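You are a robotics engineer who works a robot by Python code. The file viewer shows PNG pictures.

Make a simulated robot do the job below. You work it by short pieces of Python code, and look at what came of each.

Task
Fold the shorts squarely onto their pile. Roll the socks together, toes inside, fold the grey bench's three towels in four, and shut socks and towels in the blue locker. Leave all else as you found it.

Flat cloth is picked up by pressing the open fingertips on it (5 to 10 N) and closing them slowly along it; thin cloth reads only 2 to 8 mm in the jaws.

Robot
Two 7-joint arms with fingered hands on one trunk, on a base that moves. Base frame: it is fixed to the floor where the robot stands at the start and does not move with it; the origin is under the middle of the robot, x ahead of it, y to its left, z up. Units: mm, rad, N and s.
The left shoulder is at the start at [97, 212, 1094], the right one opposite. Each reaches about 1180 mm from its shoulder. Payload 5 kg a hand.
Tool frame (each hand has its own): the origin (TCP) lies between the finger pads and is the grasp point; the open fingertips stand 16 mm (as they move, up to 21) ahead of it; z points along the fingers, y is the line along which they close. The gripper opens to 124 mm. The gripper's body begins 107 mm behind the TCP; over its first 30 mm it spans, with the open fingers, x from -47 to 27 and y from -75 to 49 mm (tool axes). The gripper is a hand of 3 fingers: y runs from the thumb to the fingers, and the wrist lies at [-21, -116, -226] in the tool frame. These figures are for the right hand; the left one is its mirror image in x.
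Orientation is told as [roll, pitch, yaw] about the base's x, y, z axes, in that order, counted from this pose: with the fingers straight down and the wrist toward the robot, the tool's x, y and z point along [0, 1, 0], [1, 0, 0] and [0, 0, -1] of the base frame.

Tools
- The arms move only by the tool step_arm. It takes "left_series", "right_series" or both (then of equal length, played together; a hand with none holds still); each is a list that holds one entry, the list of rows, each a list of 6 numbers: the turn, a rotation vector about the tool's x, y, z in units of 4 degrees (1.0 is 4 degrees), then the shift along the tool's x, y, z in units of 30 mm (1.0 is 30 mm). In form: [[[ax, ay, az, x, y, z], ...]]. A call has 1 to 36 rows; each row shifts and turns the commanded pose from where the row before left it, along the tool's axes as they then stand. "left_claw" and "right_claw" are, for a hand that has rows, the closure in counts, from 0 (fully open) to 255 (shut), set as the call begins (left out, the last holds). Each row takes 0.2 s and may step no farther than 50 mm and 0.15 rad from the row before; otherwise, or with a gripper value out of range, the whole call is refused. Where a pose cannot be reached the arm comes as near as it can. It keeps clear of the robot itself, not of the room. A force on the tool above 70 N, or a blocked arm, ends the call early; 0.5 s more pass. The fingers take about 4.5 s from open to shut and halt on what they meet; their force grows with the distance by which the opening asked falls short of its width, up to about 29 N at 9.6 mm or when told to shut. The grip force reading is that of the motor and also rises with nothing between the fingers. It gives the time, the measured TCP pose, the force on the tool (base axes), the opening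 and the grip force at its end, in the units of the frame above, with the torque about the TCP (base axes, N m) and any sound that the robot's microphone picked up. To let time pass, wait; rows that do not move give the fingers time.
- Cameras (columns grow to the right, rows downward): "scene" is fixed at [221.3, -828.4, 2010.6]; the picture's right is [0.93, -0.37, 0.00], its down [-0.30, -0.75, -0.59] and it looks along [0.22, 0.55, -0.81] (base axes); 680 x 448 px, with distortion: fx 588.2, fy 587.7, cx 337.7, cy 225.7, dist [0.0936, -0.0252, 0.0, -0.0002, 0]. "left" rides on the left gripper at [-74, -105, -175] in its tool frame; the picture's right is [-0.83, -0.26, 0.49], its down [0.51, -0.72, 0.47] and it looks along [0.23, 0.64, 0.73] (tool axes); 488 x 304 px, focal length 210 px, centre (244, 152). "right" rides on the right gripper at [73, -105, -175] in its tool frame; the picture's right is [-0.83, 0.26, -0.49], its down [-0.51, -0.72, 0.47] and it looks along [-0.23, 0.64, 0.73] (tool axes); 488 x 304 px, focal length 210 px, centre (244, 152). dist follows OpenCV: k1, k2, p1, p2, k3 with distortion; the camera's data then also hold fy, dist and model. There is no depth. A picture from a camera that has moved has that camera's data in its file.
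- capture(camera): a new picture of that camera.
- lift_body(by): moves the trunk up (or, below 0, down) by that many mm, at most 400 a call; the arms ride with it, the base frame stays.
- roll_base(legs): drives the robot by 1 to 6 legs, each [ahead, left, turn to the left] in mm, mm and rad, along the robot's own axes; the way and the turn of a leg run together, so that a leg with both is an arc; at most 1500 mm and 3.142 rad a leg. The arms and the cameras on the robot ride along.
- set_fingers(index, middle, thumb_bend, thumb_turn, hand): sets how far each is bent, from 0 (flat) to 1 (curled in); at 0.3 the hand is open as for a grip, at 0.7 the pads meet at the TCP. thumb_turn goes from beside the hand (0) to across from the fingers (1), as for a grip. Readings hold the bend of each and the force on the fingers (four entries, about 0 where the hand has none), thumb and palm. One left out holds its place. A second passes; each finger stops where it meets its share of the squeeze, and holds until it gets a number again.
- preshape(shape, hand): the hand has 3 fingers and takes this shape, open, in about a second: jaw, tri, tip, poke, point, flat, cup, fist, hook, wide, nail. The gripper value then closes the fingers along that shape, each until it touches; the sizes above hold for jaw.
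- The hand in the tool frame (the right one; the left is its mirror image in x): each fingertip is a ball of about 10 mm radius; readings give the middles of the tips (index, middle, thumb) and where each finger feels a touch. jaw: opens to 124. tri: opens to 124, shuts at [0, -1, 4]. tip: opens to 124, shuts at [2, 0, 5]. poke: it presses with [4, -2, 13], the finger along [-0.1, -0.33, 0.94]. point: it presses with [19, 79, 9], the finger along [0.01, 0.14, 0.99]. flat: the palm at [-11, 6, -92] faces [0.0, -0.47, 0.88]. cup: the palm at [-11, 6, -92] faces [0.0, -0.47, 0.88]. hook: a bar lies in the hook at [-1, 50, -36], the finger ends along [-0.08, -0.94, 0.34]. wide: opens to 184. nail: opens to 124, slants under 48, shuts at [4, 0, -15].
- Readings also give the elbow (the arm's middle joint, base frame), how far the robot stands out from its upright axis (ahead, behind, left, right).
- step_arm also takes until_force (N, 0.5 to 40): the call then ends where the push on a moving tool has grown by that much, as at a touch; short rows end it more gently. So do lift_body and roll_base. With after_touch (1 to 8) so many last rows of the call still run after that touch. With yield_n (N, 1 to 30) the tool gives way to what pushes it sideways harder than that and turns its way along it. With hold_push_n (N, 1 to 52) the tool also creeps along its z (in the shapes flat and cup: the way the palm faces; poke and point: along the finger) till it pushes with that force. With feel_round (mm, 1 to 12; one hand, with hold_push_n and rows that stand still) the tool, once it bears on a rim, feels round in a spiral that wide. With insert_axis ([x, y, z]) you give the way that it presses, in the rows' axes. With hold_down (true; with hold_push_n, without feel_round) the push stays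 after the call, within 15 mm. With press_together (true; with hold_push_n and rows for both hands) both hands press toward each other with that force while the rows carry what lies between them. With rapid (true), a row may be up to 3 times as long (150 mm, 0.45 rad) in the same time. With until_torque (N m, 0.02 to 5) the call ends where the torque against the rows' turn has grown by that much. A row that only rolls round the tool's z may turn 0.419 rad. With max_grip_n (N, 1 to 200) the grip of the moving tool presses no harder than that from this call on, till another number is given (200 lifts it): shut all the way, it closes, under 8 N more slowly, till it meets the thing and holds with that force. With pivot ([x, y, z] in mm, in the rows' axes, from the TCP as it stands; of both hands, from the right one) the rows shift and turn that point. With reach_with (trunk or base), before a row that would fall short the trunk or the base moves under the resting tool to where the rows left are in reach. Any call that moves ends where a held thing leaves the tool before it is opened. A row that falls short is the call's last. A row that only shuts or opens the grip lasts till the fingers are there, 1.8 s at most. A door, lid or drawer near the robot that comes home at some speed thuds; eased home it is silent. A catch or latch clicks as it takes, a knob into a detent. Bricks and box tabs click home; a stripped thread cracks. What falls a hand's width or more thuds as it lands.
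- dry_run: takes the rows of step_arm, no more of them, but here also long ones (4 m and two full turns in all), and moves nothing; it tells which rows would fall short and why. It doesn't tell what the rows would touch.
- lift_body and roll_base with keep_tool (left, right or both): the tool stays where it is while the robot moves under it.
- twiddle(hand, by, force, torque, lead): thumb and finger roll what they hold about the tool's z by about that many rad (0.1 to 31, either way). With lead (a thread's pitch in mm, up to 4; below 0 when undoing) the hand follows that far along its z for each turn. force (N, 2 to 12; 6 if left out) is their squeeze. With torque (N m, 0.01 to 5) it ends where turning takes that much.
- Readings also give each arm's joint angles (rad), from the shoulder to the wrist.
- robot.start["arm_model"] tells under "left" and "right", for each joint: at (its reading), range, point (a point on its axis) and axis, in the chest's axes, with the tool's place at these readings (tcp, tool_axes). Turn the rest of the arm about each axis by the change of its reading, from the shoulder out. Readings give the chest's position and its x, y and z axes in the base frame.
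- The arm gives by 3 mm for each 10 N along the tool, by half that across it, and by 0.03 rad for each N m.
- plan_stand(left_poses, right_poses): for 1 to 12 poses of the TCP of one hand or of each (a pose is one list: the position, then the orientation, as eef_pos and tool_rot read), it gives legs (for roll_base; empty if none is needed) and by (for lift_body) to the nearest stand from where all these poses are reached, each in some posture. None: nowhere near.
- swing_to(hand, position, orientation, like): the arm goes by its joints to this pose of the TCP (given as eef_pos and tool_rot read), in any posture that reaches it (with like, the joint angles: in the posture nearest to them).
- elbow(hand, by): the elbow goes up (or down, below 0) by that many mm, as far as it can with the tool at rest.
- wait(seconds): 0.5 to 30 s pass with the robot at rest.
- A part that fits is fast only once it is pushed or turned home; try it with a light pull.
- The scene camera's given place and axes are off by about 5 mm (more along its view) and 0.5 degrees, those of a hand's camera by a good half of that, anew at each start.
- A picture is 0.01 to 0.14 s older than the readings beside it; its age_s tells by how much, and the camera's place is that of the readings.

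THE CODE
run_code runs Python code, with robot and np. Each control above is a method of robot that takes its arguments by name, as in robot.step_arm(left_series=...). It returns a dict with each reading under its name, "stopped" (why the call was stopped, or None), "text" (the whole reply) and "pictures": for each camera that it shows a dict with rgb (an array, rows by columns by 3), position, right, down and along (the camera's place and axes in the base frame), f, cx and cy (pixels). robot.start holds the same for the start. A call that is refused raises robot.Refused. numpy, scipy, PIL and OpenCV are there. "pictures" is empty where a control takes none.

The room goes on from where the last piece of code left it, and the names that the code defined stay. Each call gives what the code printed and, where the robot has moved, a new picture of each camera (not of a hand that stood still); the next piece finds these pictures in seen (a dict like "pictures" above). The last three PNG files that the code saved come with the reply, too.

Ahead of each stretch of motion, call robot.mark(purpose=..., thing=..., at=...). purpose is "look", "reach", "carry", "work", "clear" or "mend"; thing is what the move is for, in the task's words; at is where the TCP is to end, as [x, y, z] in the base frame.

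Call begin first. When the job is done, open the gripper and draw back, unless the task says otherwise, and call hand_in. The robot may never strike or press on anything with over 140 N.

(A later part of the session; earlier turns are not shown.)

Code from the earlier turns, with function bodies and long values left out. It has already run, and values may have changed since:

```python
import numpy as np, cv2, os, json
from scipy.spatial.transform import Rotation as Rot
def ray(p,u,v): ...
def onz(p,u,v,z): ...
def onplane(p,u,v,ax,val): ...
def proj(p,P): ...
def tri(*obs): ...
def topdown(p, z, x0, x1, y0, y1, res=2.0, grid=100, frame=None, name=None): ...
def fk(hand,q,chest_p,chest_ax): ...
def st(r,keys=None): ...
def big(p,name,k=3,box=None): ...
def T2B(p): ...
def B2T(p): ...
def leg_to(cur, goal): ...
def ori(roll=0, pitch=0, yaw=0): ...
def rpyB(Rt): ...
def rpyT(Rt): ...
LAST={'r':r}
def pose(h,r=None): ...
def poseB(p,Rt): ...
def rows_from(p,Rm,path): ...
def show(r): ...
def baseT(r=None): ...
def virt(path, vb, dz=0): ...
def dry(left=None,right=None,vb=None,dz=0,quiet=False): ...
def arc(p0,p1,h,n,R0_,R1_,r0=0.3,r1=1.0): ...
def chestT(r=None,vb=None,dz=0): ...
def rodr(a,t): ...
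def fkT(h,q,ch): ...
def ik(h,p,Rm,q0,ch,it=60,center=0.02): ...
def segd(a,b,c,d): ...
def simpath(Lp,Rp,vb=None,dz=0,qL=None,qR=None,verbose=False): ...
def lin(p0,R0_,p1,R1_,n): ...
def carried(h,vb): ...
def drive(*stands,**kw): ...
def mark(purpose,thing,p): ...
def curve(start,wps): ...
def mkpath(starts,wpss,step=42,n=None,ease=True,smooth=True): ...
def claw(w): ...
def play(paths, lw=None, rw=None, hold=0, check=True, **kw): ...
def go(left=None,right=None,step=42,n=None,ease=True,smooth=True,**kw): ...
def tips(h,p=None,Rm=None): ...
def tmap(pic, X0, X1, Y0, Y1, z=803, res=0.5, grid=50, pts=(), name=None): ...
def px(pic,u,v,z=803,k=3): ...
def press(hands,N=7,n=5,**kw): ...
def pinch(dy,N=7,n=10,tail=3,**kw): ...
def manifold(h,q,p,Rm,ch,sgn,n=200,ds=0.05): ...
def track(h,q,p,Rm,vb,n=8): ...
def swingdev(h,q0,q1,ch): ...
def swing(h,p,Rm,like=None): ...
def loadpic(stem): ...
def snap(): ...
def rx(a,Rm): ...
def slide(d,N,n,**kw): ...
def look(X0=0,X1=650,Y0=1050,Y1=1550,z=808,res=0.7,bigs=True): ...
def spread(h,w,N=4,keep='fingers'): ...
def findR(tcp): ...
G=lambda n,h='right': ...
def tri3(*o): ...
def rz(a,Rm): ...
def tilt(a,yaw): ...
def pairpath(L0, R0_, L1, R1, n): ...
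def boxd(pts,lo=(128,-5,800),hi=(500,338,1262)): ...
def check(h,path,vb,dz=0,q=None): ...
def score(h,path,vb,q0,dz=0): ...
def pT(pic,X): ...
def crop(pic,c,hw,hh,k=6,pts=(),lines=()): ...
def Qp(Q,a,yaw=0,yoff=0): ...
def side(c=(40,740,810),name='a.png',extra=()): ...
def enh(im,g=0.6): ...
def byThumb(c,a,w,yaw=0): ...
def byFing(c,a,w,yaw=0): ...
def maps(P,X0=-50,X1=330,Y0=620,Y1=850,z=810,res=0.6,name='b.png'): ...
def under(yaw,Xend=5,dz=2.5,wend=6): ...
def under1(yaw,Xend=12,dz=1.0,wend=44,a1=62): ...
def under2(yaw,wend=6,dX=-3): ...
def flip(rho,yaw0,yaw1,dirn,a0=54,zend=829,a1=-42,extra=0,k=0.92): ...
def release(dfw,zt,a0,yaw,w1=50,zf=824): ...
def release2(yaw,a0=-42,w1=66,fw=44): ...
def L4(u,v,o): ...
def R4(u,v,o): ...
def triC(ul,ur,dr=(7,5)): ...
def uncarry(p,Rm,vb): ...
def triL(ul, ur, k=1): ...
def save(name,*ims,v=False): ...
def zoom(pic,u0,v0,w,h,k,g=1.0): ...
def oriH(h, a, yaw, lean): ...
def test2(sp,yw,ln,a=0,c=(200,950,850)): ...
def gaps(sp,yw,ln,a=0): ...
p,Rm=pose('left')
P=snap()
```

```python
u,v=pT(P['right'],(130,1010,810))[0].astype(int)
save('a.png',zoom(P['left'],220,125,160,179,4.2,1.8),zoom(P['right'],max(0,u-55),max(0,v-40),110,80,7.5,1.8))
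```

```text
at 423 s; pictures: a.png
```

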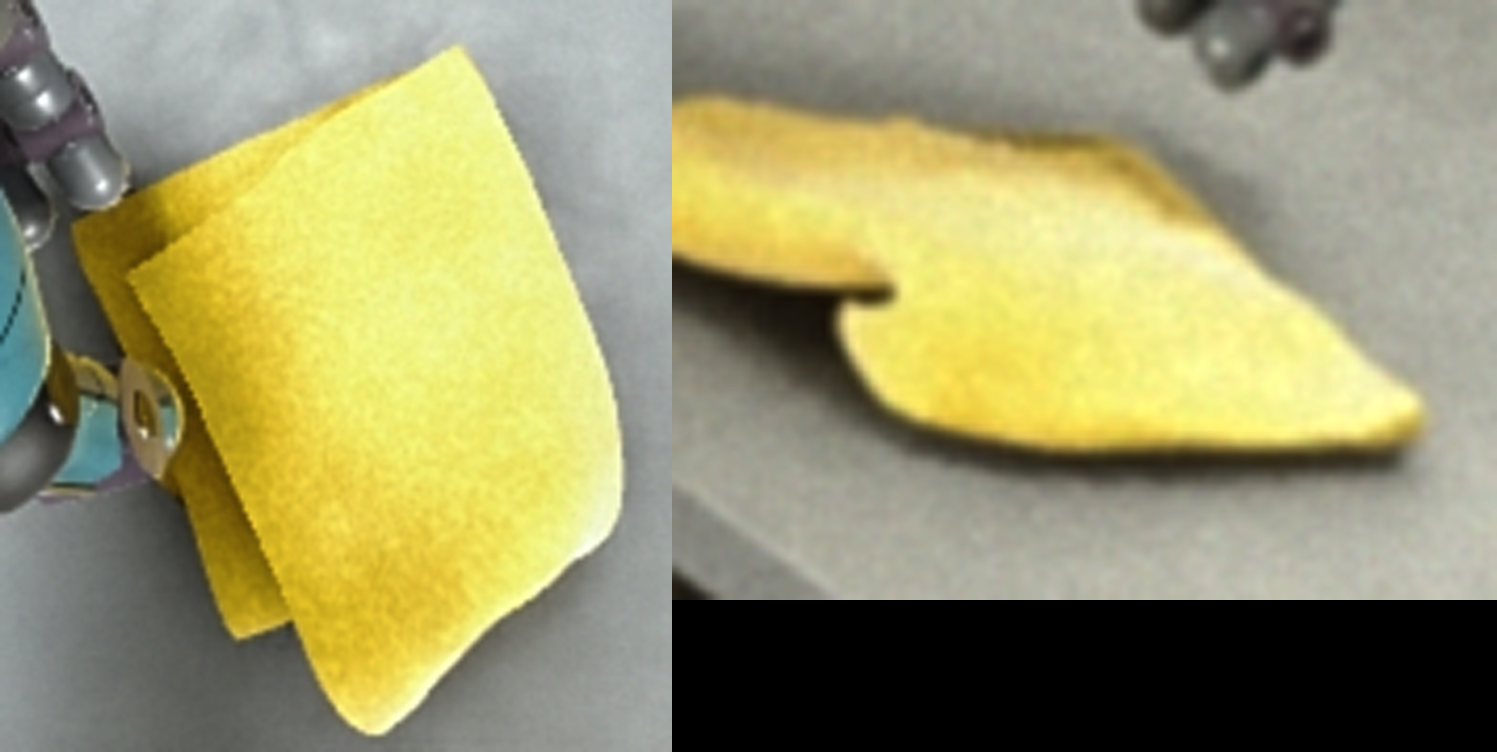

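```python
mark('mend','yellow towel',(270,1020,835))
go(left=[byFing((180,1022,845),-22,44,-4),byFing((179,1021,821),-22,44,-2)],step=20)
r=press(['left'],3,3)
F=tips('left')[:2].mean(0);print(F)
p,Rm=pose('left')
go(left=[(p+[110,0,0],Rm)],n=8,hold_push_n=3)
P=snap()
save('a.png',enh(tmap(P['right'],40,360,880,1140,z=806,res=0.6,pts=tips('left')),1.5),enh(tmap(P['left'],40,360,880,1140,z=806,res=0.6,pts=tips('left')),1.5))
```

```text
t 424.2 stopped: None base [-602.7  991.4] -0.2 chest z 1300.7
  L [ 151.7 1022.5  837.3] rpy [ 0.2 22.2 -2.1] F [0.1 1.  2. ] w 44.0 g 0.1 ff [0.1, 0.0, 0.0, 0.0, 0.1, 0.0] elb [-185.7 1341.1 1005. ]
  R [-101.3  642.5  959.5] rpy [  0.2 -10.1   9.4] F [ 0.4  0.6 -0.1] w 41.0 g 0.0 ff [0.0, 0.0, 0.1, 0.0, 0.0, 0.0] elb [-542.2  298.2 1310.1]
  > left joints allow a turn about the tool's z of: [2.269, -2.094]
t 425.1 stopped: None base [-602.7  991.4] -0.2 chest z 1300.6
  L [ 151.5 1022.2  836.3] rpy [ 0.2 22.2 -2.2] F [0.  0.6 2.7] w 44.4 g 0.0 ff [0.0, 0.0, 0.0, 0.1, 0.1, 0.0] elb [-186.6 1341.5 1004. ]
  R [-101.5  642.4  959.3] rpy [  0.3 -10.1   9.4] F [ 0.1  0.6 -0.4] w 41.0 g 0.1 ff [0.0, 0.0, 0.0, 0.0, 0.0, 0.0] elb [-542.2  298.2 1310.1]
  > left joints allow a turn about the tool's z of: [2.269, -2.094]
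[ 178.7 1024.7  820.2]
t 427.2 stopped: None base [-602.7  991.4] -0.2 chest z 1300.8
  L [ 256.6 1021.9  832.4] rpy [ 0.1 21.6 -2.2] F [-4.8  0.2 17.5] w 42.6 g 0.1 ff [0.0, 0.0, 0.1, 0.0, 0.0, 0.0] elb [-139.3 1278.8 1046. ]
  R [-103.   642.3  959.7] rpy [  0.2 -10.2   9.4] F [ 0.4  0.7 -0.3] w 41.0 g 0.0 ff [0.0, 0.1, 0.0, 0.0, 0.0, 0.1] elb [-541.1  297.8 1310.1]
  > left joints allow a turn about the tool's z of: [1.222, -1.396]
at 427 s; pictures: scene, left, a.png
```

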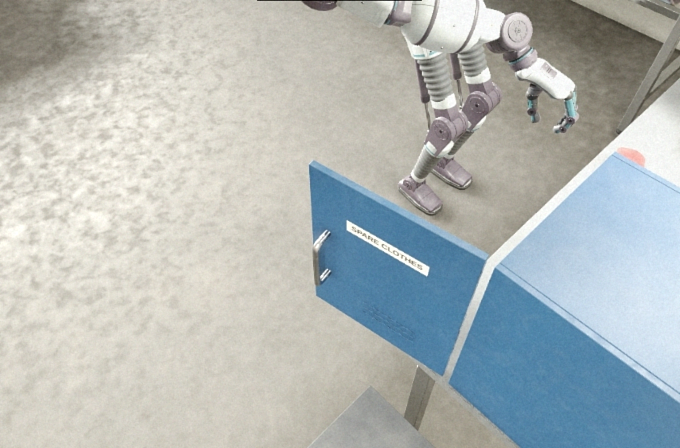

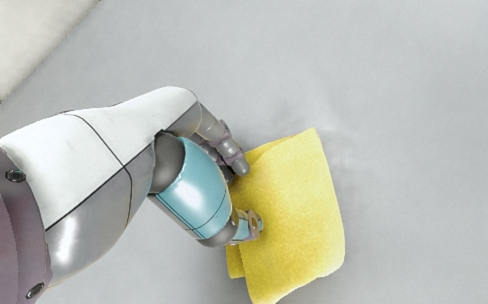

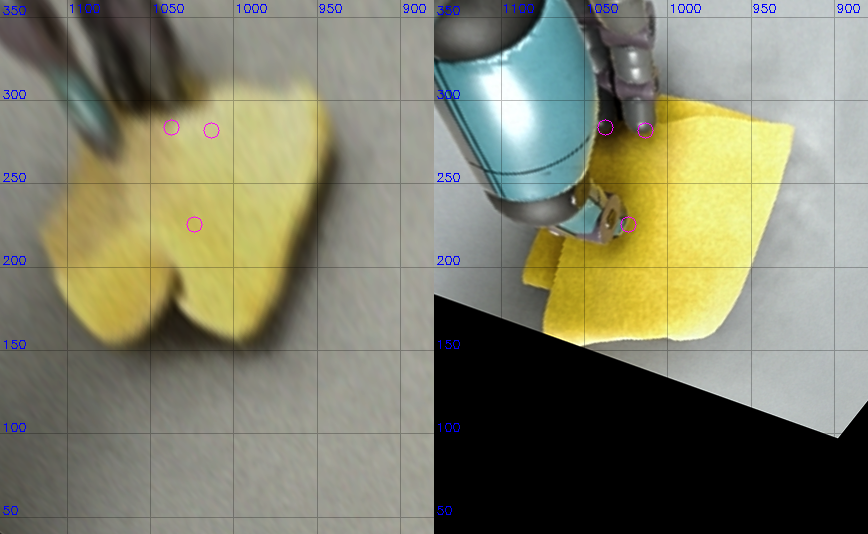

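```python
mark('mend','yellow towel',(288,1011,821))
p,Rm=pose('left')
go(left=[(p+[5,0,28],tilt(-14,-15)),((288,1012,856),tilt(0,-65)),((288,1011,828),tilt(0,-77))],lw=38,step=30)
press(['left'],6,4)
P=snap()
save('a.png',enh(tmap(P['right'],120,360,880,1140,z=806,res=0.5,pts=tips('left')),1.5),enh(tmap(P['left'],120,360,880,1140,z=806,res=0.5,pts=tips('left')),1.5))
print(tips('left'))
```

```text
t 430.2 stopped: None base [-602.8  991.4] -0.2 chest z 1301.8
  L [ 287.6 1011.6  822.8] rpy [ -0.4  -0.1 -76.7] F [-0.1  0.1  6.5] w 37.2 g 0.1 ff [0.1, 0.0, 0.1, 0.0, 0.1, 0.1] elb [-132.2 1279.9 1059.9]
  R [-102.3  642.5  960. ] rpy [  0.2 -10.1   9.4] F [ 0.1  0.7 -0.2] w 41.0 g 0.1 ff [0.0, 0.0, 0.0, 0.0, 0.0, 0.0] elb [-542.2  298.2 1310.1]
  > left joints allow a turn about the tool's z of: [0.349, -2.967]
t 431.4 stopped: None base [-602.7  991.4] -0.2 chest z 1301.5
  L [ 287.9 1011.4  823. ] rpy [ -0.4   0.2 -76.8] F [-0.9 -0.5  6.1] w 38.2 g 0.1 ff [0.0, 0.0, 0.0, 0.1, 0.1, 0.1] elb [-132.1 1280.  1060.8]
  R [-101.9  642.3  959.8] rpy [  0.3 -10.1   9.4] F [-0.1  0.6 -0.3] w 41.0 g 0.1 ff [0.1, 0.0, 0.1, 0.0, 0.1, 0.0] elb [-542.2  298.2 1310.1]
  > left joints allow a turn about the tool's z of: [0.349, -2.967]
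[[ 285.5  980.5  817.6]
 [ 310.6  985.8  818.4]
 [ 281.4 1040.3  819.1]]
at 431 s; pictures: scene, left, a.png
```

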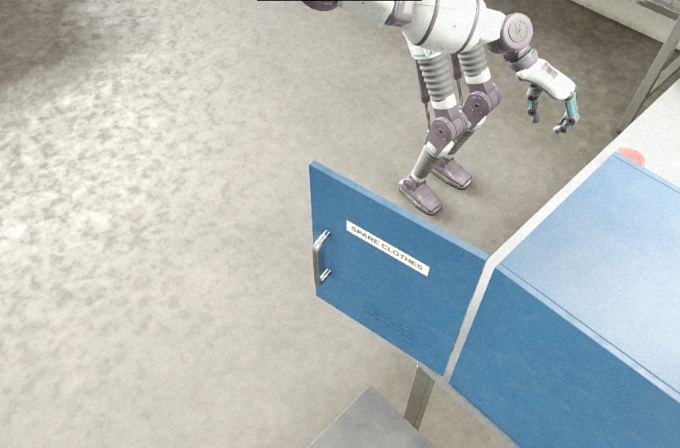

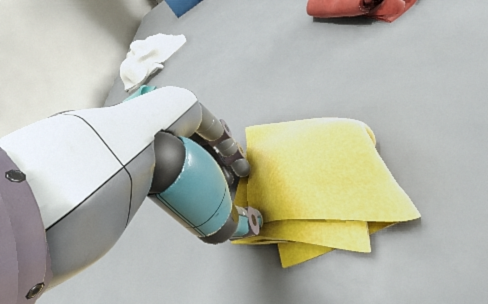

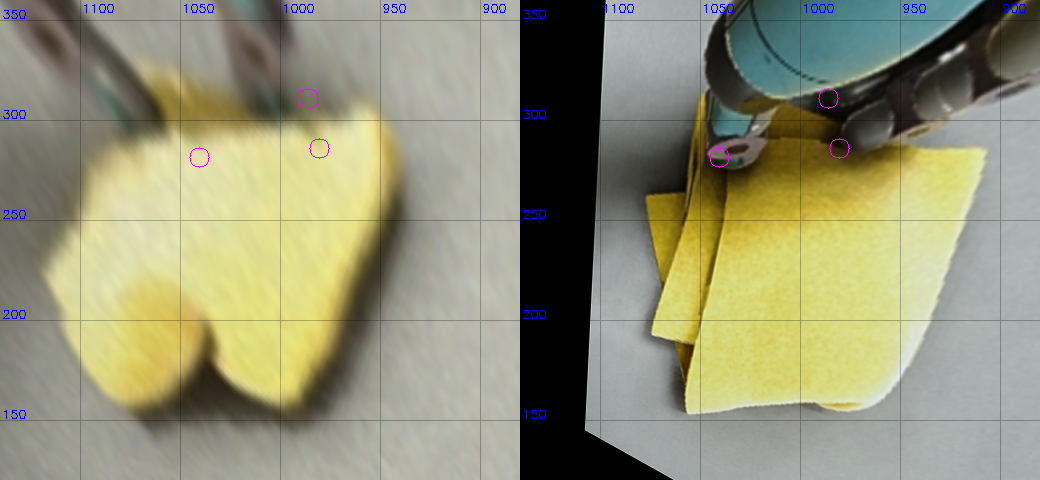

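```python
vb=(-330,1020,-8)
Lt=((430,985,1000),tilt(0,-25));Rt=((400,690,1000),tilt(0,0))
check('left',[Lt,((640,935,820),tilt(0,-20))],vb);check('right',[Rt,((520,680,820),tilt(0,10)),((600,800,830),tilt(0,10))],vb)
Lg=uncarry(*Lt,vb);Rg=uncarry(*Rt,vb);print(Lg[0],Rg[0])
```

```text
l [ 430  985 1000] [1.63, 0.73, -1.31, 1.87, 0.88, -1.24, 0.86] err 0 0.0 elb [ 158.  1457.8 1184.1] locker 715
   l [640 935 820] [1.54, 0.31, -1.31, 0.95, 0.86, -0.87, 0.54] err 0 0.0 elb [ 198.4 1270.2 1114.4] locker 658
   r [ 400  690 1000] [1.52, 0.93, -1.16, 1.87, 0.9, -1.23, 0.79] err 0 0.0 elb [ -64.8  400.2 1176. ] locker 167
   r [520 680 820] [1.41, 0.68, -1.21, 1.32, 0.96, -0.86, 0.36] err 0 0.0 elb [   0.   480.  1103.3] locker 179
   r [600 800 830] [1.48, 0.4, -1.2, 1.07, 0.89, -0.89, 0.38] err 0 0.0 elb [  82.5  589.7 1099.4] locker 256
[ 155.  1060.3 1000. ] [ 165.5  764.  1000. ]
at 431 s; pictures: none, as the robot has not moved
```

```python
mark('reach','teal towel',(430,985,1000))
pl,Rl=pose('left');pr,Rr=pose('right')
go(left=[(pl+[-3,3,40],tilt(0,-70)),Lg],right=[(pr+[50,20,10],Rr),Rg],lw=44,rw=44)
drive(vb)
P=look(400,760,600,1020,z=815,res=0.6,bigs=False)
u,v=pT(P['left'],(600,800,815))[0].astype(int);u2,v2=pT(P['right'],(600,800,815))[0].astype(int);print(u,v,u2,v2)
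save('b.png',zoom(P['left'],u-80,max(0,v-60),160,120,5,1.3),zoom(P['right'],max(0,u2-80),max(0,v2-60),160,120,5,1.3))
print(np.round(LAST['r']['right_joint angles'],2))
```

```text
t 433.9 stopped: None base [-602.7  991.4] -0.2 chest z 1299.7
  L [ 154.5 1061.4  996.9] rpy [ -0.1  -0.3 -16.9] F [ 0.2 -0.2 -0.5] w 44.0 g 0.0 ff [0.1, 0.0, 0.0, 0.0, 0.0, 0.0] elb [-207.6 1421.8 1029. ]
  R [165.9 764.4 999.6] rpy [-0.   0.1  7.9] F [ 0.2  0.5 -0.1] w 43.8 g 0.0 ff [0.0, 0.0, 0.0, 0.0, 0.0, 0.1] elb [-254.6  417.2 1162. ]
  > left joints allow a turn about the tool's z of: [3.491, -0.873]
  > right joints allow a turn about the tool's z of: [2.269, -3.491]
t 436.5 stopped: None base [-319.7 1017.2] -7.8 chest z 1299.8
  L [437.8 987.1 997.3] rpy [  0.   -0.1 -24.8] F [ 0.3  0.6 -0.2] w 44.0 g 0.1 ff [0.0, 0.1, 0.1, 0.0, 0.0, 0.0] elb [ 127.8 1393.2 1029.8]
  R [ 407.9  691.8 1000. ] rpy [0.  0.  0.1] F [0.3 0.5 0. ] w 43.8 g 0.1 ff [0.0, 0.1, 0.1, 0.1, 0.0, 0.0] elb [ -56.5  404.4 1162.1]
294 114 183 122
[ 1.5  0.9 -1.1  1.9  0.9 -1.2  0.8]
at 436 s; pictures: scene, right, left, a.png, b.png
```

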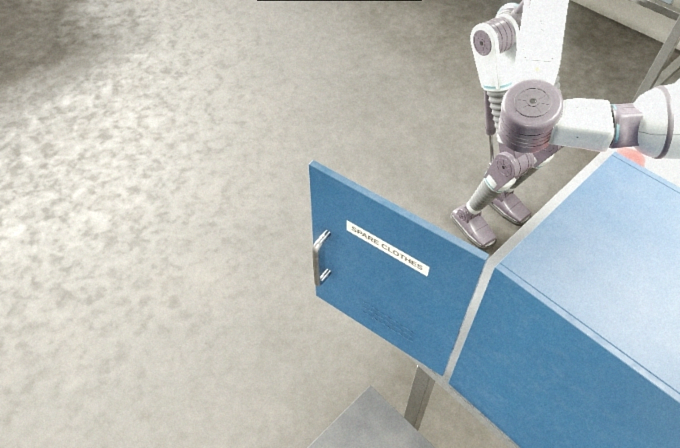

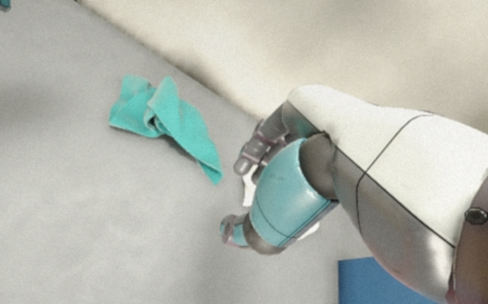

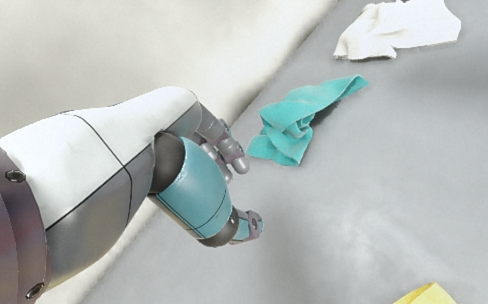

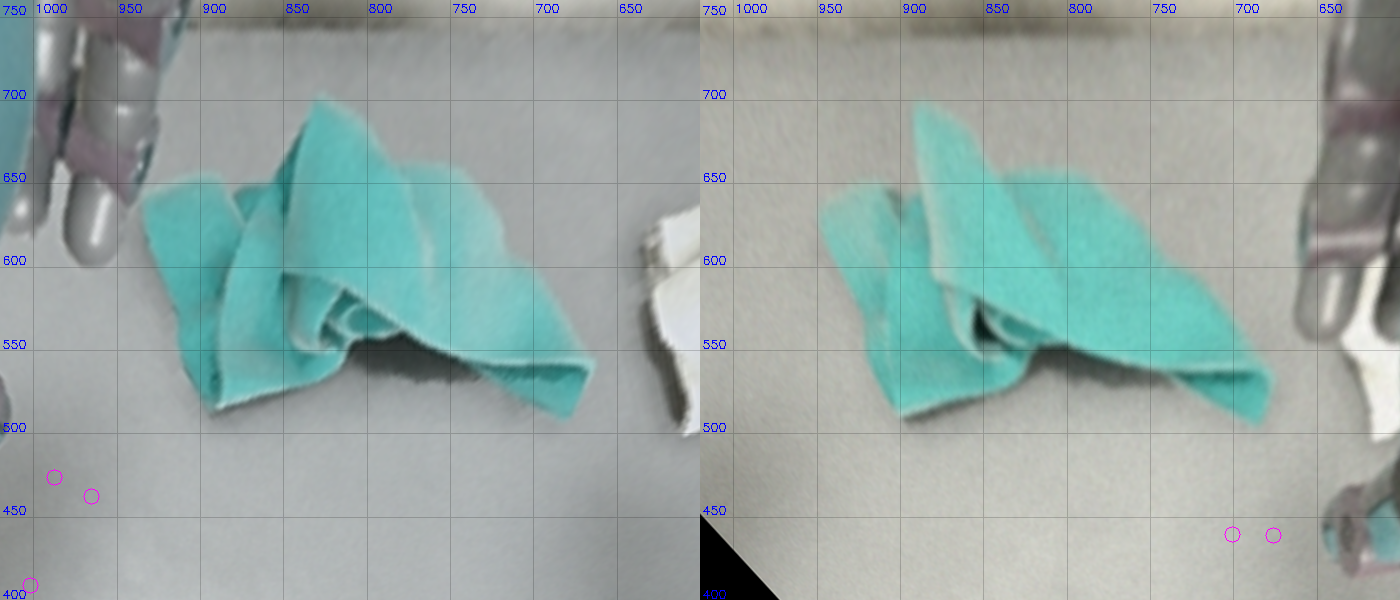

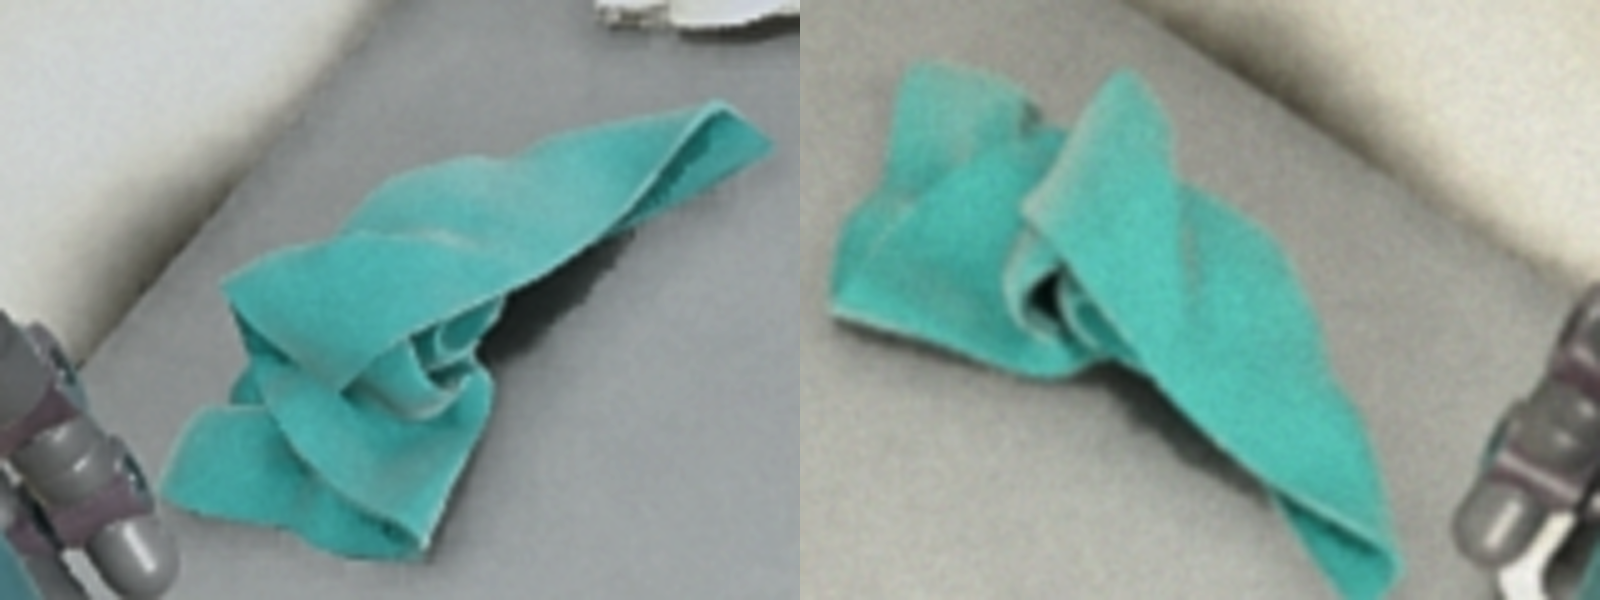

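```python
def Z(ul,ur,oL,oR,k): return triL((oL[0]+ul[0]/k-0.5,oL[1]+ul[1]/k-0.5),(oR[0]+ur[0]/k-0.5,oR[1]+ur[1]/k-0.5))
for n,ul,ur in(('A',(342,392),(225,208)),('peak',(222,285),(328,70)),('Bfold',(722,100),(600,562)),('B',(772,148),(570,620)),('C',(422,555),(33,315)),('D',(160,497),(108,65)),('curl',(430,415),(240,340))):
    print(n,Z(ul,ur,(214,54),(103,62),5))
print(px(P['left'],368,83,803,k=1),px(P['right'],216,186,803,k=1))
save('a.png',zoom(P['left'],245,90,80,80,9,1.2),zoom(P['right'],105,70,80,80,9,1.2))
```

```text
A (array([576.1, 858.5, 841.9]), [1.1, 1.1])
peak (array([629.7, 854.6, 880.5]), [0.3, 0.3])
Bfold (array([536.6, 668.1, 821.4]), [0.2, 0.2])
B (array([520.6, 664.2, 795.3]), [0.5, 0.5])
C (array([519. , 891. , 806.6]), [0.3, 0.3])
D (array([630.6, 936.2, 820.5]), [2.4, 2.4])
curl (array([563.4, 834.8, 795.3]), [2.3, 2.3])
[515.7 670.3 803. ] [511.4 678.5 803. ]
at 436 s; pictures: a.png
```

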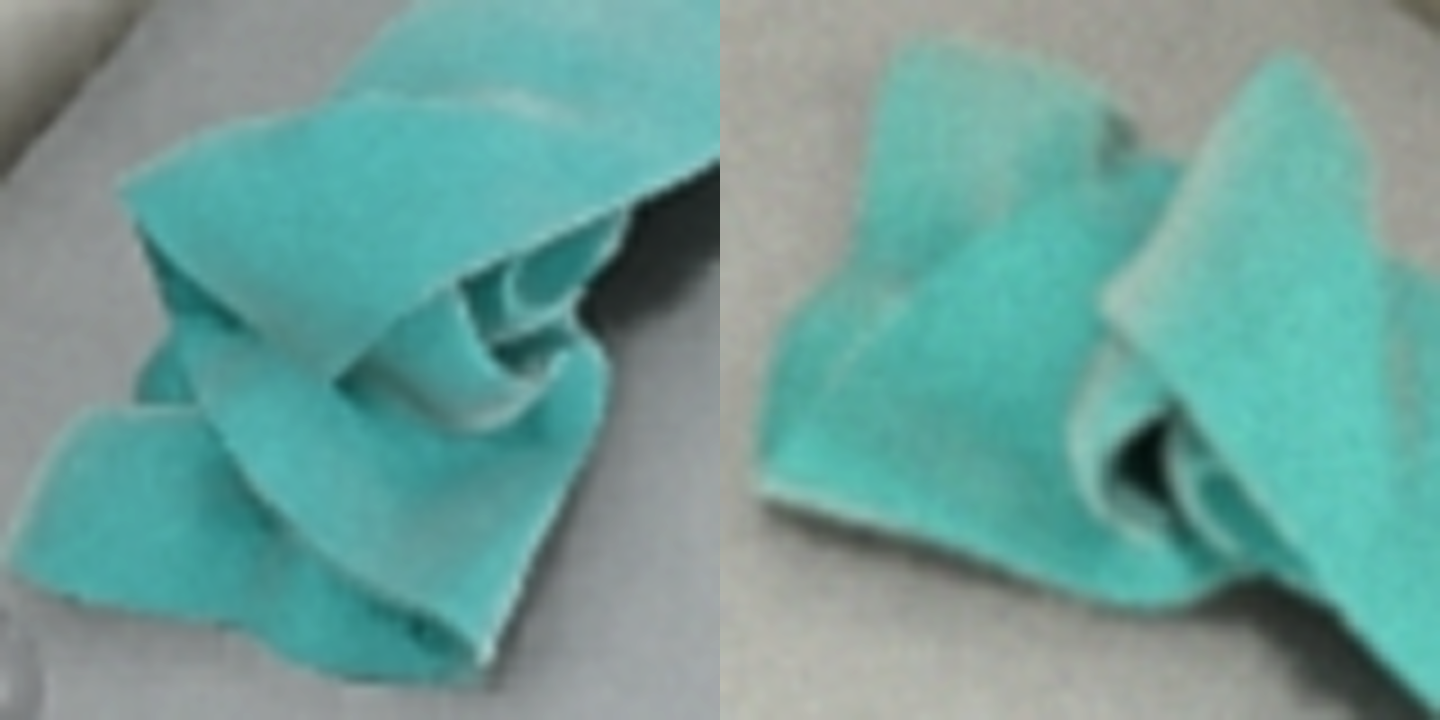

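```python
mark('reach','teal towel',(610,912,818))
go(left=[((580,925,900),tilt(0,5)),((610,912,828),tilt(0,14))],lw=36)
press(['left'],7,6)
P=look(480,720,780,1000,z=806,res=0.45,bigs=False)
```

```text
t 438.9 stopped: None base [-319.6 1017.3] -7.8 chest z 1299.6
  L [610.3 912.  827.5] rpy [ 0.2  0.  13.9] F [ 0.5  0.2 -0.2] w 37.2 g 0.0 ff [0.1, 0.0, 0.0, 0.0, 0.1, 0.0] elb [ 163.2 1198.7 1026.1]
  R [408.2 691.7 999.7] rpy [0.  0.  0.1] F [ 0.1  0.6 -0.3] w 43.8 g 0.2 ff [0.0, 0.0, 0.1, 0.0, 0.1, 0.0] elb [ -56.5  404.4 1162.1]
  > left joints allow a turn about the tool's z of: [1.745, -0.873]
t 440.6 stopped: None base [-319.7 1017.2] -7.8 chest z 1299.7
  L [610.1 911.9 819.1] rpy [ 0.1 -0.1 13.9] F [-0.2  0.8  7.8] w 33.6 g 0.0 ff [0.0, 0.0, 0.1, 0.1, 0.1, 0.1] elb [ 161.7 1197.3 1023.2]
  R [407.4 691.6 999.9] rpy [0.  0.  0.1] F [ 0.1  0.6 -0.1] w 43.8 g 0.0 ff [0.0, 0.0, 0.0, 0.1, 0.0, 0.1] elb [ -56.4  404.5 1160.8]
  > left joints allow a turn about the tool's z of: [1.745, -0.873]
at 441 s; pictures: scene, left, a.png
```

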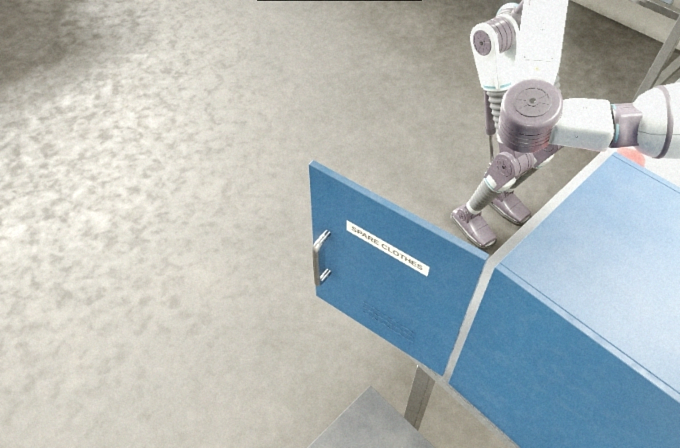

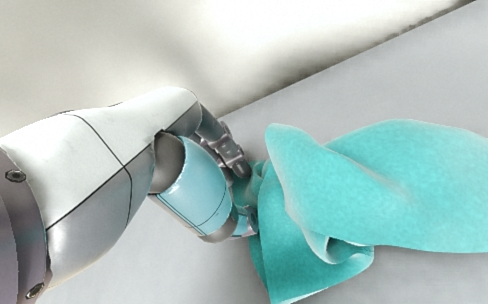

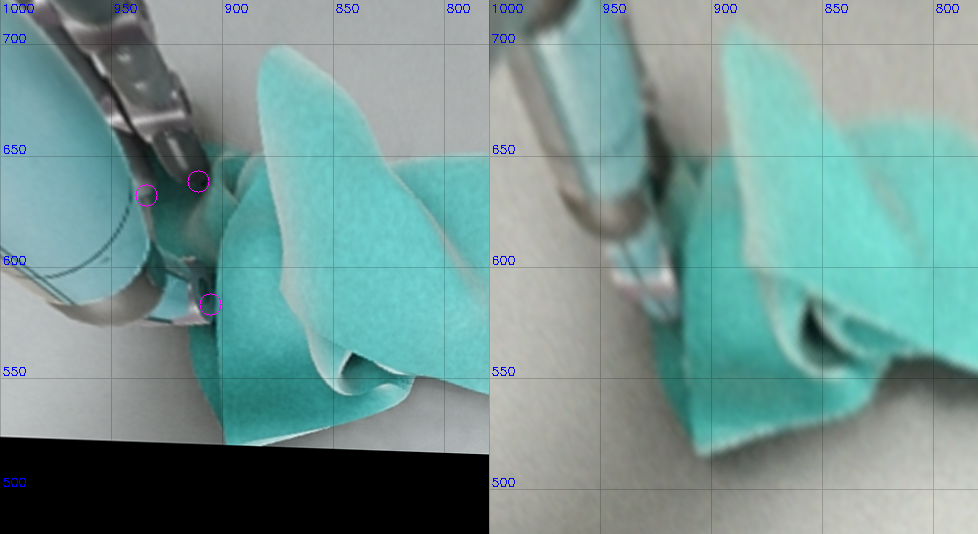

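```python
mark('work','teal towel',(440,1080,1190))
pinch({'left':0},7,8,2)
pl,Rl=pose('left')
go(left=[(pl+[0,5,50],Rl),((570,950,1000),tilt(5,5)),((490,1020,1140),tilt(15,-5)),((440,1060,1185),tilt(20,-10))],step=35)
P=snap();save('a.png',cv2.resize(P['left']['rgb'],None,fx=1.6,fy=1.6),cv2.resize(P['right']['rgb'],None,fx=1.6,fy=1.6))
```

```text
t 444.7 stopped: None base [-319.7 1017.2] -7.8 chest z 1299.7
  L [610.1 912.2 818.7] rpy [ 0.  -0.2 13.9] F [-0.4  2.3  9.1] w 0.0 g 29.0 ff [0.0, 0.0, 0.0, 0.0, 0.1, 0.0] elb [ 161.  1198.6 1021.9]
  R [ 407.4  691.4 1000.3] rpy [0.  0.  0.1] F [-0.   0.2 -0.2] w 43.8 g 0.0 ff [0.1, 0.0, 0.0, 0.0, 0.0, 0.0] elb [ -56.4  404.5 1162. ]
  > left joints allow a turn about the tool's z of: [1.745, -0.873]
t 448.2 stopped: None base [-319.7 1017.2] -7.8 chest z 1299.2
  L [ 441.  1059.6 1179.7] rpy [ -0.  -19.8  -9.6] F [ 0.8  0.5 -1.2] w 0.0 g 29.1 ff [0.0, 0.1, 0.0, 0.0, 0.0, 0.1] elb [ 136.6 1435.1 1076. ]
  R [408.4 691.5 999.6] rpy [0.  0.  0.1] F [ 0.2  0.5 -0.3] w 43.8 g 0.0 ff [0.0, 0.1, 0.0, 0.1, 0.1, 0.1] elb [ -56.6  404.5 1161. ]
  > left joints allow a turn about the tool's z of: [4.014, -0.524]
at 449 s; pictures: scene, left, a.png
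```

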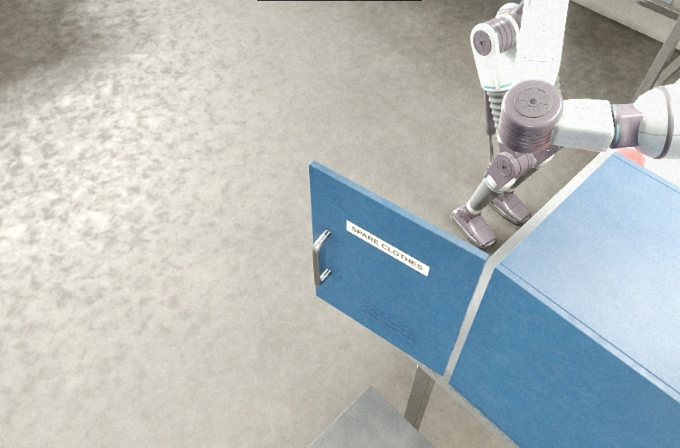

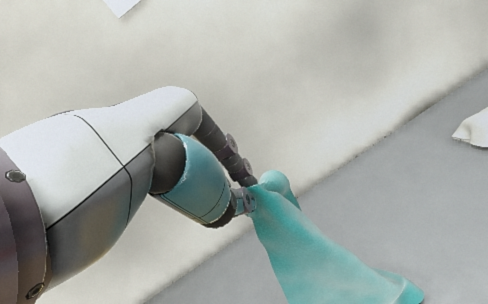

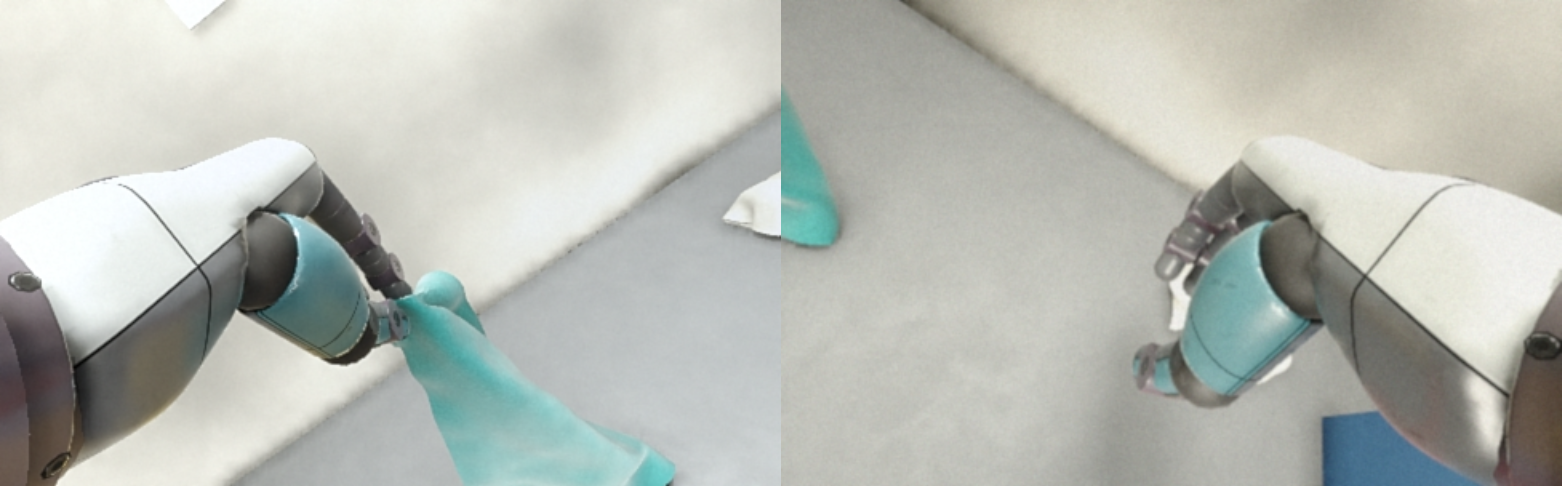

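```python
def vproj(h,p,Rm,X):
    s_=1 if h=='right' else -1
    c=np.array(p)+Rm@np.array([73*s_,-105,-175]);rt=Rm@np.array([-0.83,0.26*s_,-0.49*s_]);dn=Rm@np.array([-0.51*s_,-0.72,0.47]);al=Rm@np.array([-0.23*s_,0.64,0.73])
    D=np.atleast_2d(X)-c;return np.c_[244+210*(D@rt)/(D@al),152+210*(D@dn)/(D@al)].round(),c.round()
X=np.array([[440,1060,1250],[440,1060,1000],[440,1060,830],[440,960,950],[440,1160,950],[340,1060,950],[540,1060,950]])
for p,a,y in(((330,800,1020),40,25),((330,830,1020),50,30),((300,850,1000),50,20),((380,830,1000),55,40),((330,850,1050),60,25)):
    uv,c=vproj('right',p,tilt(a,y),X);print(p,a,y,c,uv.tolist());check('right',[(p,tilt(a,y))],baseT())
```

```text
(330, 800, 1020) 40 25 [ 124.  785. 1087.] [[210.0, -32.0], [137.0, 102.0], [95.0, 179.0], [164.0, 158.0], [88.0, 97.0], [65.0, 118.0], [159.0, 131.0]]
   r [ 330  800 1020] [1.05, 1.1, -0.95, 2.23, 0.16, -0.5, 1.02] err 0 0.0 elb [-186.1  368.7 1112.6] locker 244
(330, 830, 1020) 50 30 [ 119.  792. 1052.] [[221.0, 18.0], [150.0, 133.0], [100.0, 214.0], [175.0, 186.0], [101.0, 131.0], [82.0, 146.0], [167.0, 163.0]]
   r [ 330  830 1020] [0.86, 1.02, -0.82, 2.19, -0.11, -0.31, 1.13] err 0 0.0 elb [-201.7  390.8 1059.6] locker 261
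(300, 850, 1000) 50 20 [  86.  850. 1032.] [[224.0, 5.0], [152.0, 122.0], [102.0, 204.0], [183.0, 176.0], [94.0, 118.0], [92.0, 138.0], [164.0, 151.0]]
   r [ 300  850 1000] [0.8, 0.97, -0.89, 2.31, -0.41, -0.61, 1.32] err 0 0.0 elb [-208.   405.2 1033.7] locker 301
(380, 830, 1000) 55 40 [ 177.  755. 1014.] [[224.0, 20.0], [152.0, 134.0], [97.0, 221.0], [174.0, 186.0], [107.0, 137.0], [75.0, 137.0], [173.0, 172.0]]
   r [ 380  830 1000] [0.95, 0.95, -0.88, 1.95, 0.14, 0.05, 0.88] err 0 0.0 elb [-166.2  405.3 1051.4] locker 220
(330, 850, 1050) 60 25 [ 114.  830. 1047.] [[202.0, 50.0], [126.0, 165.0], [61.0, 264.0], [157.0, 224.0], [64.0, 164.0], [47.0, 186.0], [142.0, 196.0]]
   r [ 330  850 1050] [0.72, 0.89, -0.69, 2.23, -0.5, -0.37, 1.35] err 0 0.0 elb [-214.7  428.3  999.6] locker 298
at 449 s; pictures: none, as the robot has not moved
```

```python
mark('reach','teal towel',(340,830,1030))
go(left=[((450,1065,1265),tilt(22,-10))],right=[((340,830,1030),tilt(55,30))],rw=54)
P=snap();save('a.png',zoom(P['left'],170,100,318,204,2.5),zoom(P['right'],0,0,300,304,2.8))
```

```text
t 452.7 stopped: None base [-319.7 1017.2] -7.8 chest z 1299.9
  L [ 450.2 1065.2 1265.6] rpy [ -0.  -21.8 -10. ] F [ 0.6  0.6 -1. ] w 0.0 g 28.6 ff [0.1, 0.0, 0.1, 0.0, 0.0, 0.0] elb [ 166.8 1419.1 1121.1]
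  R [ 339.4  830.  1030.4] rpy [ -0.1 -55.   30.2] F [ 0.3 -0.   0.8] w 52.4 g 0.0 ff [0.0, 0.0, 0.0, 0.0, 0.1, 0.0] elb [-212.7  411.5 1023. ]
  > left joints allow a turn about the tool's z of: [4.014, -0.524]
  > right joints allow a turn about the tool's z of: [2.443, -4.712]
at 454 s; pictures: scene, right, left, a.png
```

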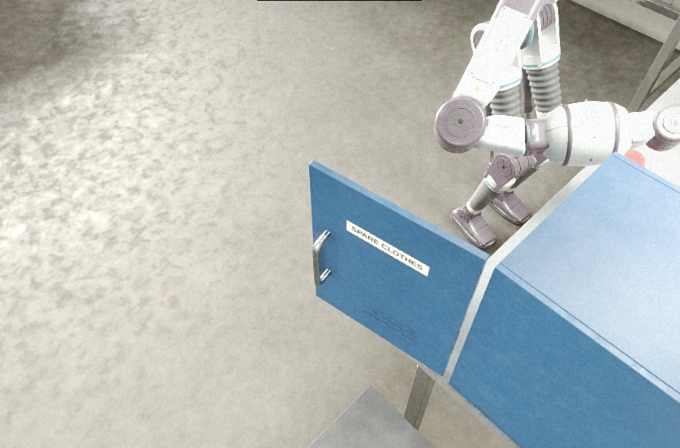

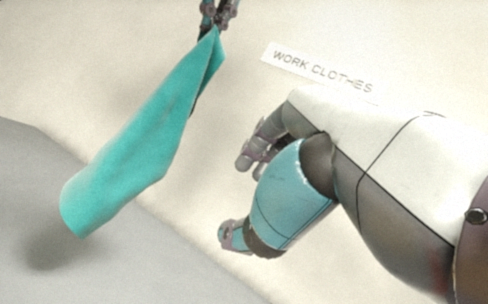

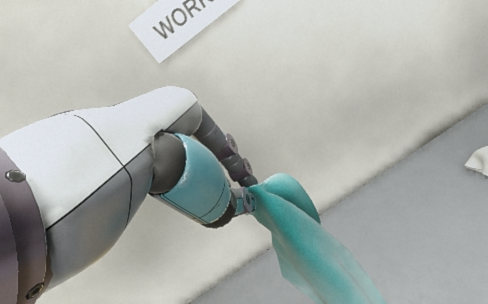

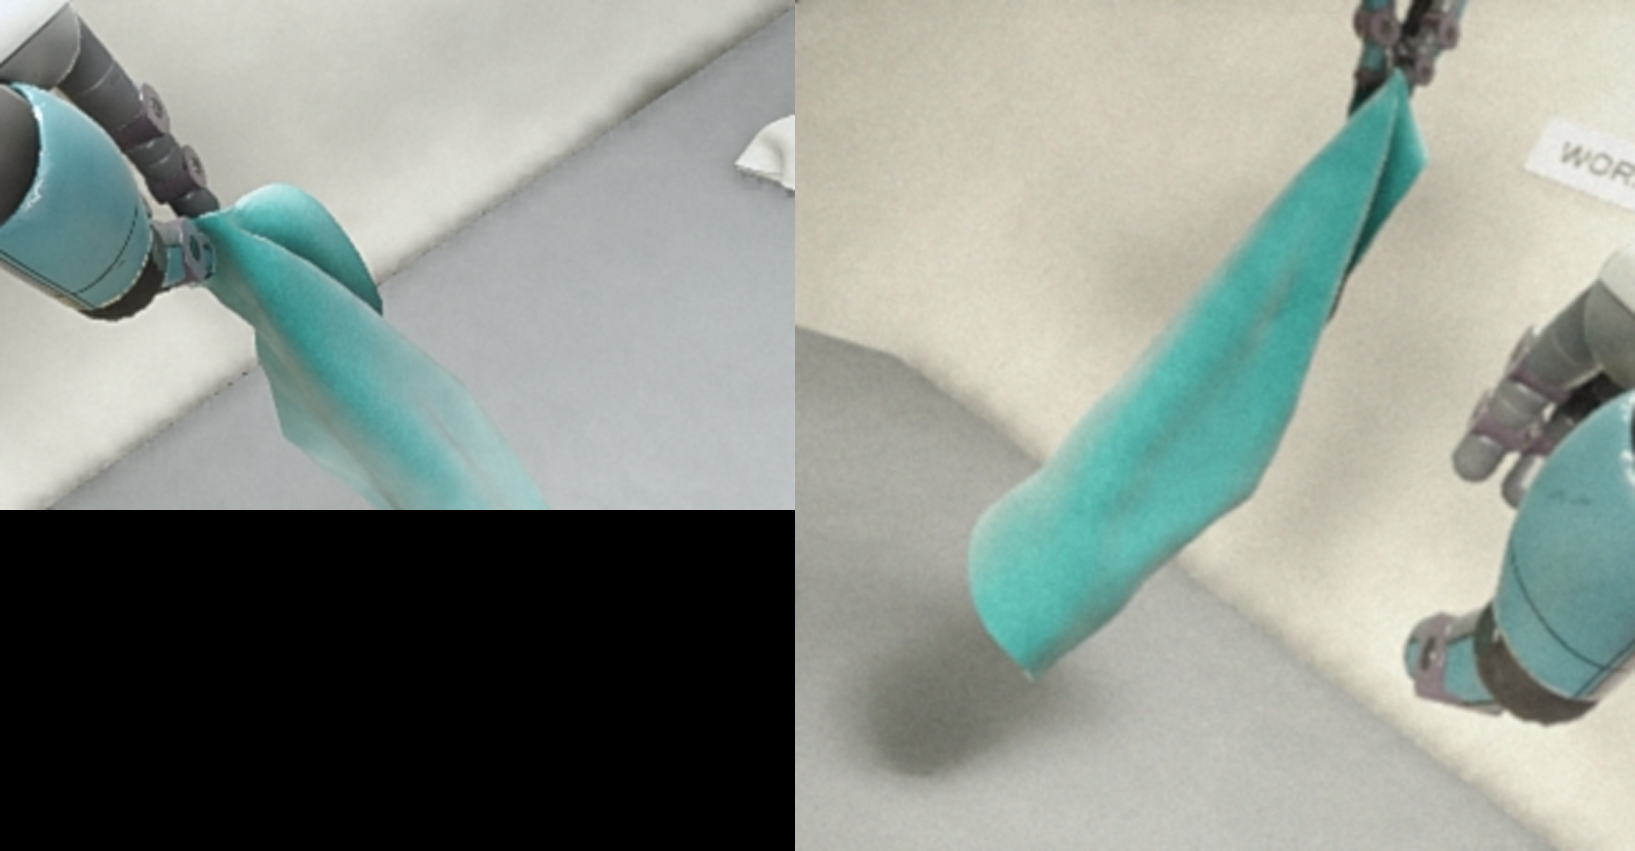

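```python
def vmap(pic,c,yaw,hw,z0,z1,res=0.7,grid=50):
    # upright plane through c (X',Y'), seen along yaw; picture's right = to the viewer's right
    rt=np.array([np.sin(np.radians(yaw)),-np.cos(np.radians(yaw))])
    s_,zz=np.meshgrid(np.arange(-hw,hw,res),np.arange(z1,z0,-res))
    X=np.stack([c[0]+s_*rt[0],c[1]+s_*rt[1],zz],-1).reshape(-1,3)
    uv=pT(pic,X).reshape(s_.shape+(2,)).astype(np.float32)
    im=np.ascontiguousarray(cv2.remap(pic['rgb'],uv[...,0],uv[...,1],cv2.INTER_CUBIC));ov=im.copy()
    for g in np.arange(-(hw//grid)*grid,hw,grid):k=int((g+hw)/res);cv2.line(ov,(k,0),(k,im.shape[0]),(0,0,0),1)
    for g in np.arange(np.ceil(z0/grid)*grid,z1,grid):k=int((z1-g)/res);cv2.line(ov,(0,k),(im.shape[1],k),(0,0,0),1)
    im=cv2.addWeighted(ov,0.15,im,0.85,0)
    for g in np.arange(-(hw//grid)*grid,hw,grid):cv2.putText(im,str(int(g)),(int((g+hw)/res)+2,12),cv2.FONT_HERSHEY_SIMPLEX,0.4,(0,0,255),1)
    for g in np.arange(np.ceil(z0/grid)*grid,z1,grid):cv2.putText(im,str(int(g)),(2,int((z1-g)/res)-2),cv2.FONT_HERSHEY_SIMPLEX,0.4,(0,0,255),1)
    return im
def camT(pic): return B2T(np.array(pic['position']))
c=camT(P['right']);yw=np.degrees(np.arctan2(1065-c[1],450-c[0]));print(c,yw)
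save('a.png',enh(vmap(P['right'],(450,1065),yw,150,790,1300),1.2))
```

```text
[ 126.5  790.7 1044.2] 40.29840255329882
at 454 s; pictures: a.png
```

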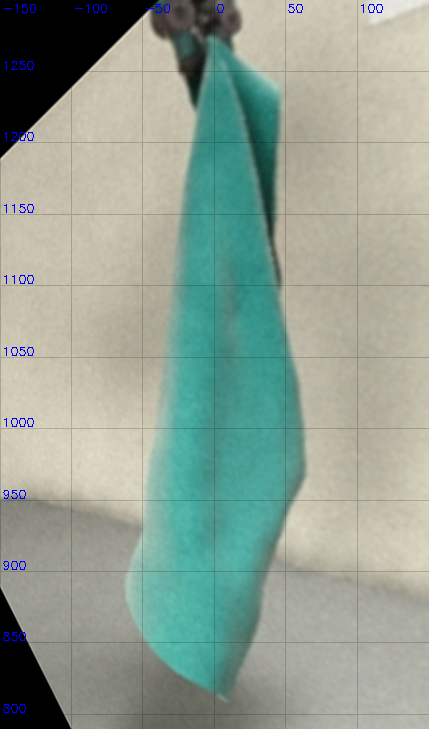

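```python
go(left=[((450,1065,1268),tilt(15,-85))],n=14)
robot.wait(seconds=0.6)
P=snap();c=camT(P['right']);yw=np.degrees(np.arctan2(1065-c[1],450-c[0]))
save('a.png',enh(vmap(P['right'],(450,1065),yw,150,790,1300),1.2),zoom(P['left'],170,100,318,204,2.5))
```

```text
t 460.8 stopped: None base [-319.7 1017.2] -7.8 chest z 1299.9
  L [ 449.9 1064.5 1268.2] rpy [  0.1 -15.1 -85.2] F [-0.1  0.5 -0.8] w 0.0 g 29.1 ff [0.1, 0.1, 0.0, 0.1, 0.2, 0.0] elb [ 184.3 1404.3 1149. ]
  R [ 339.8  829.7 1030.2] rpy [  0.1 -55.   30.1] F [0.5 0.1 0.5] w 52.4 g 0.0 ff [0.0, 0.1, 0.0, 0.1, 0.0, 0.0] elb [-213.5  412.1 1023.1]
  > left joints allow a turn about the tool's z of: [2.269, -4.014]
at 462 s; pictures: scene, left, a.png
```

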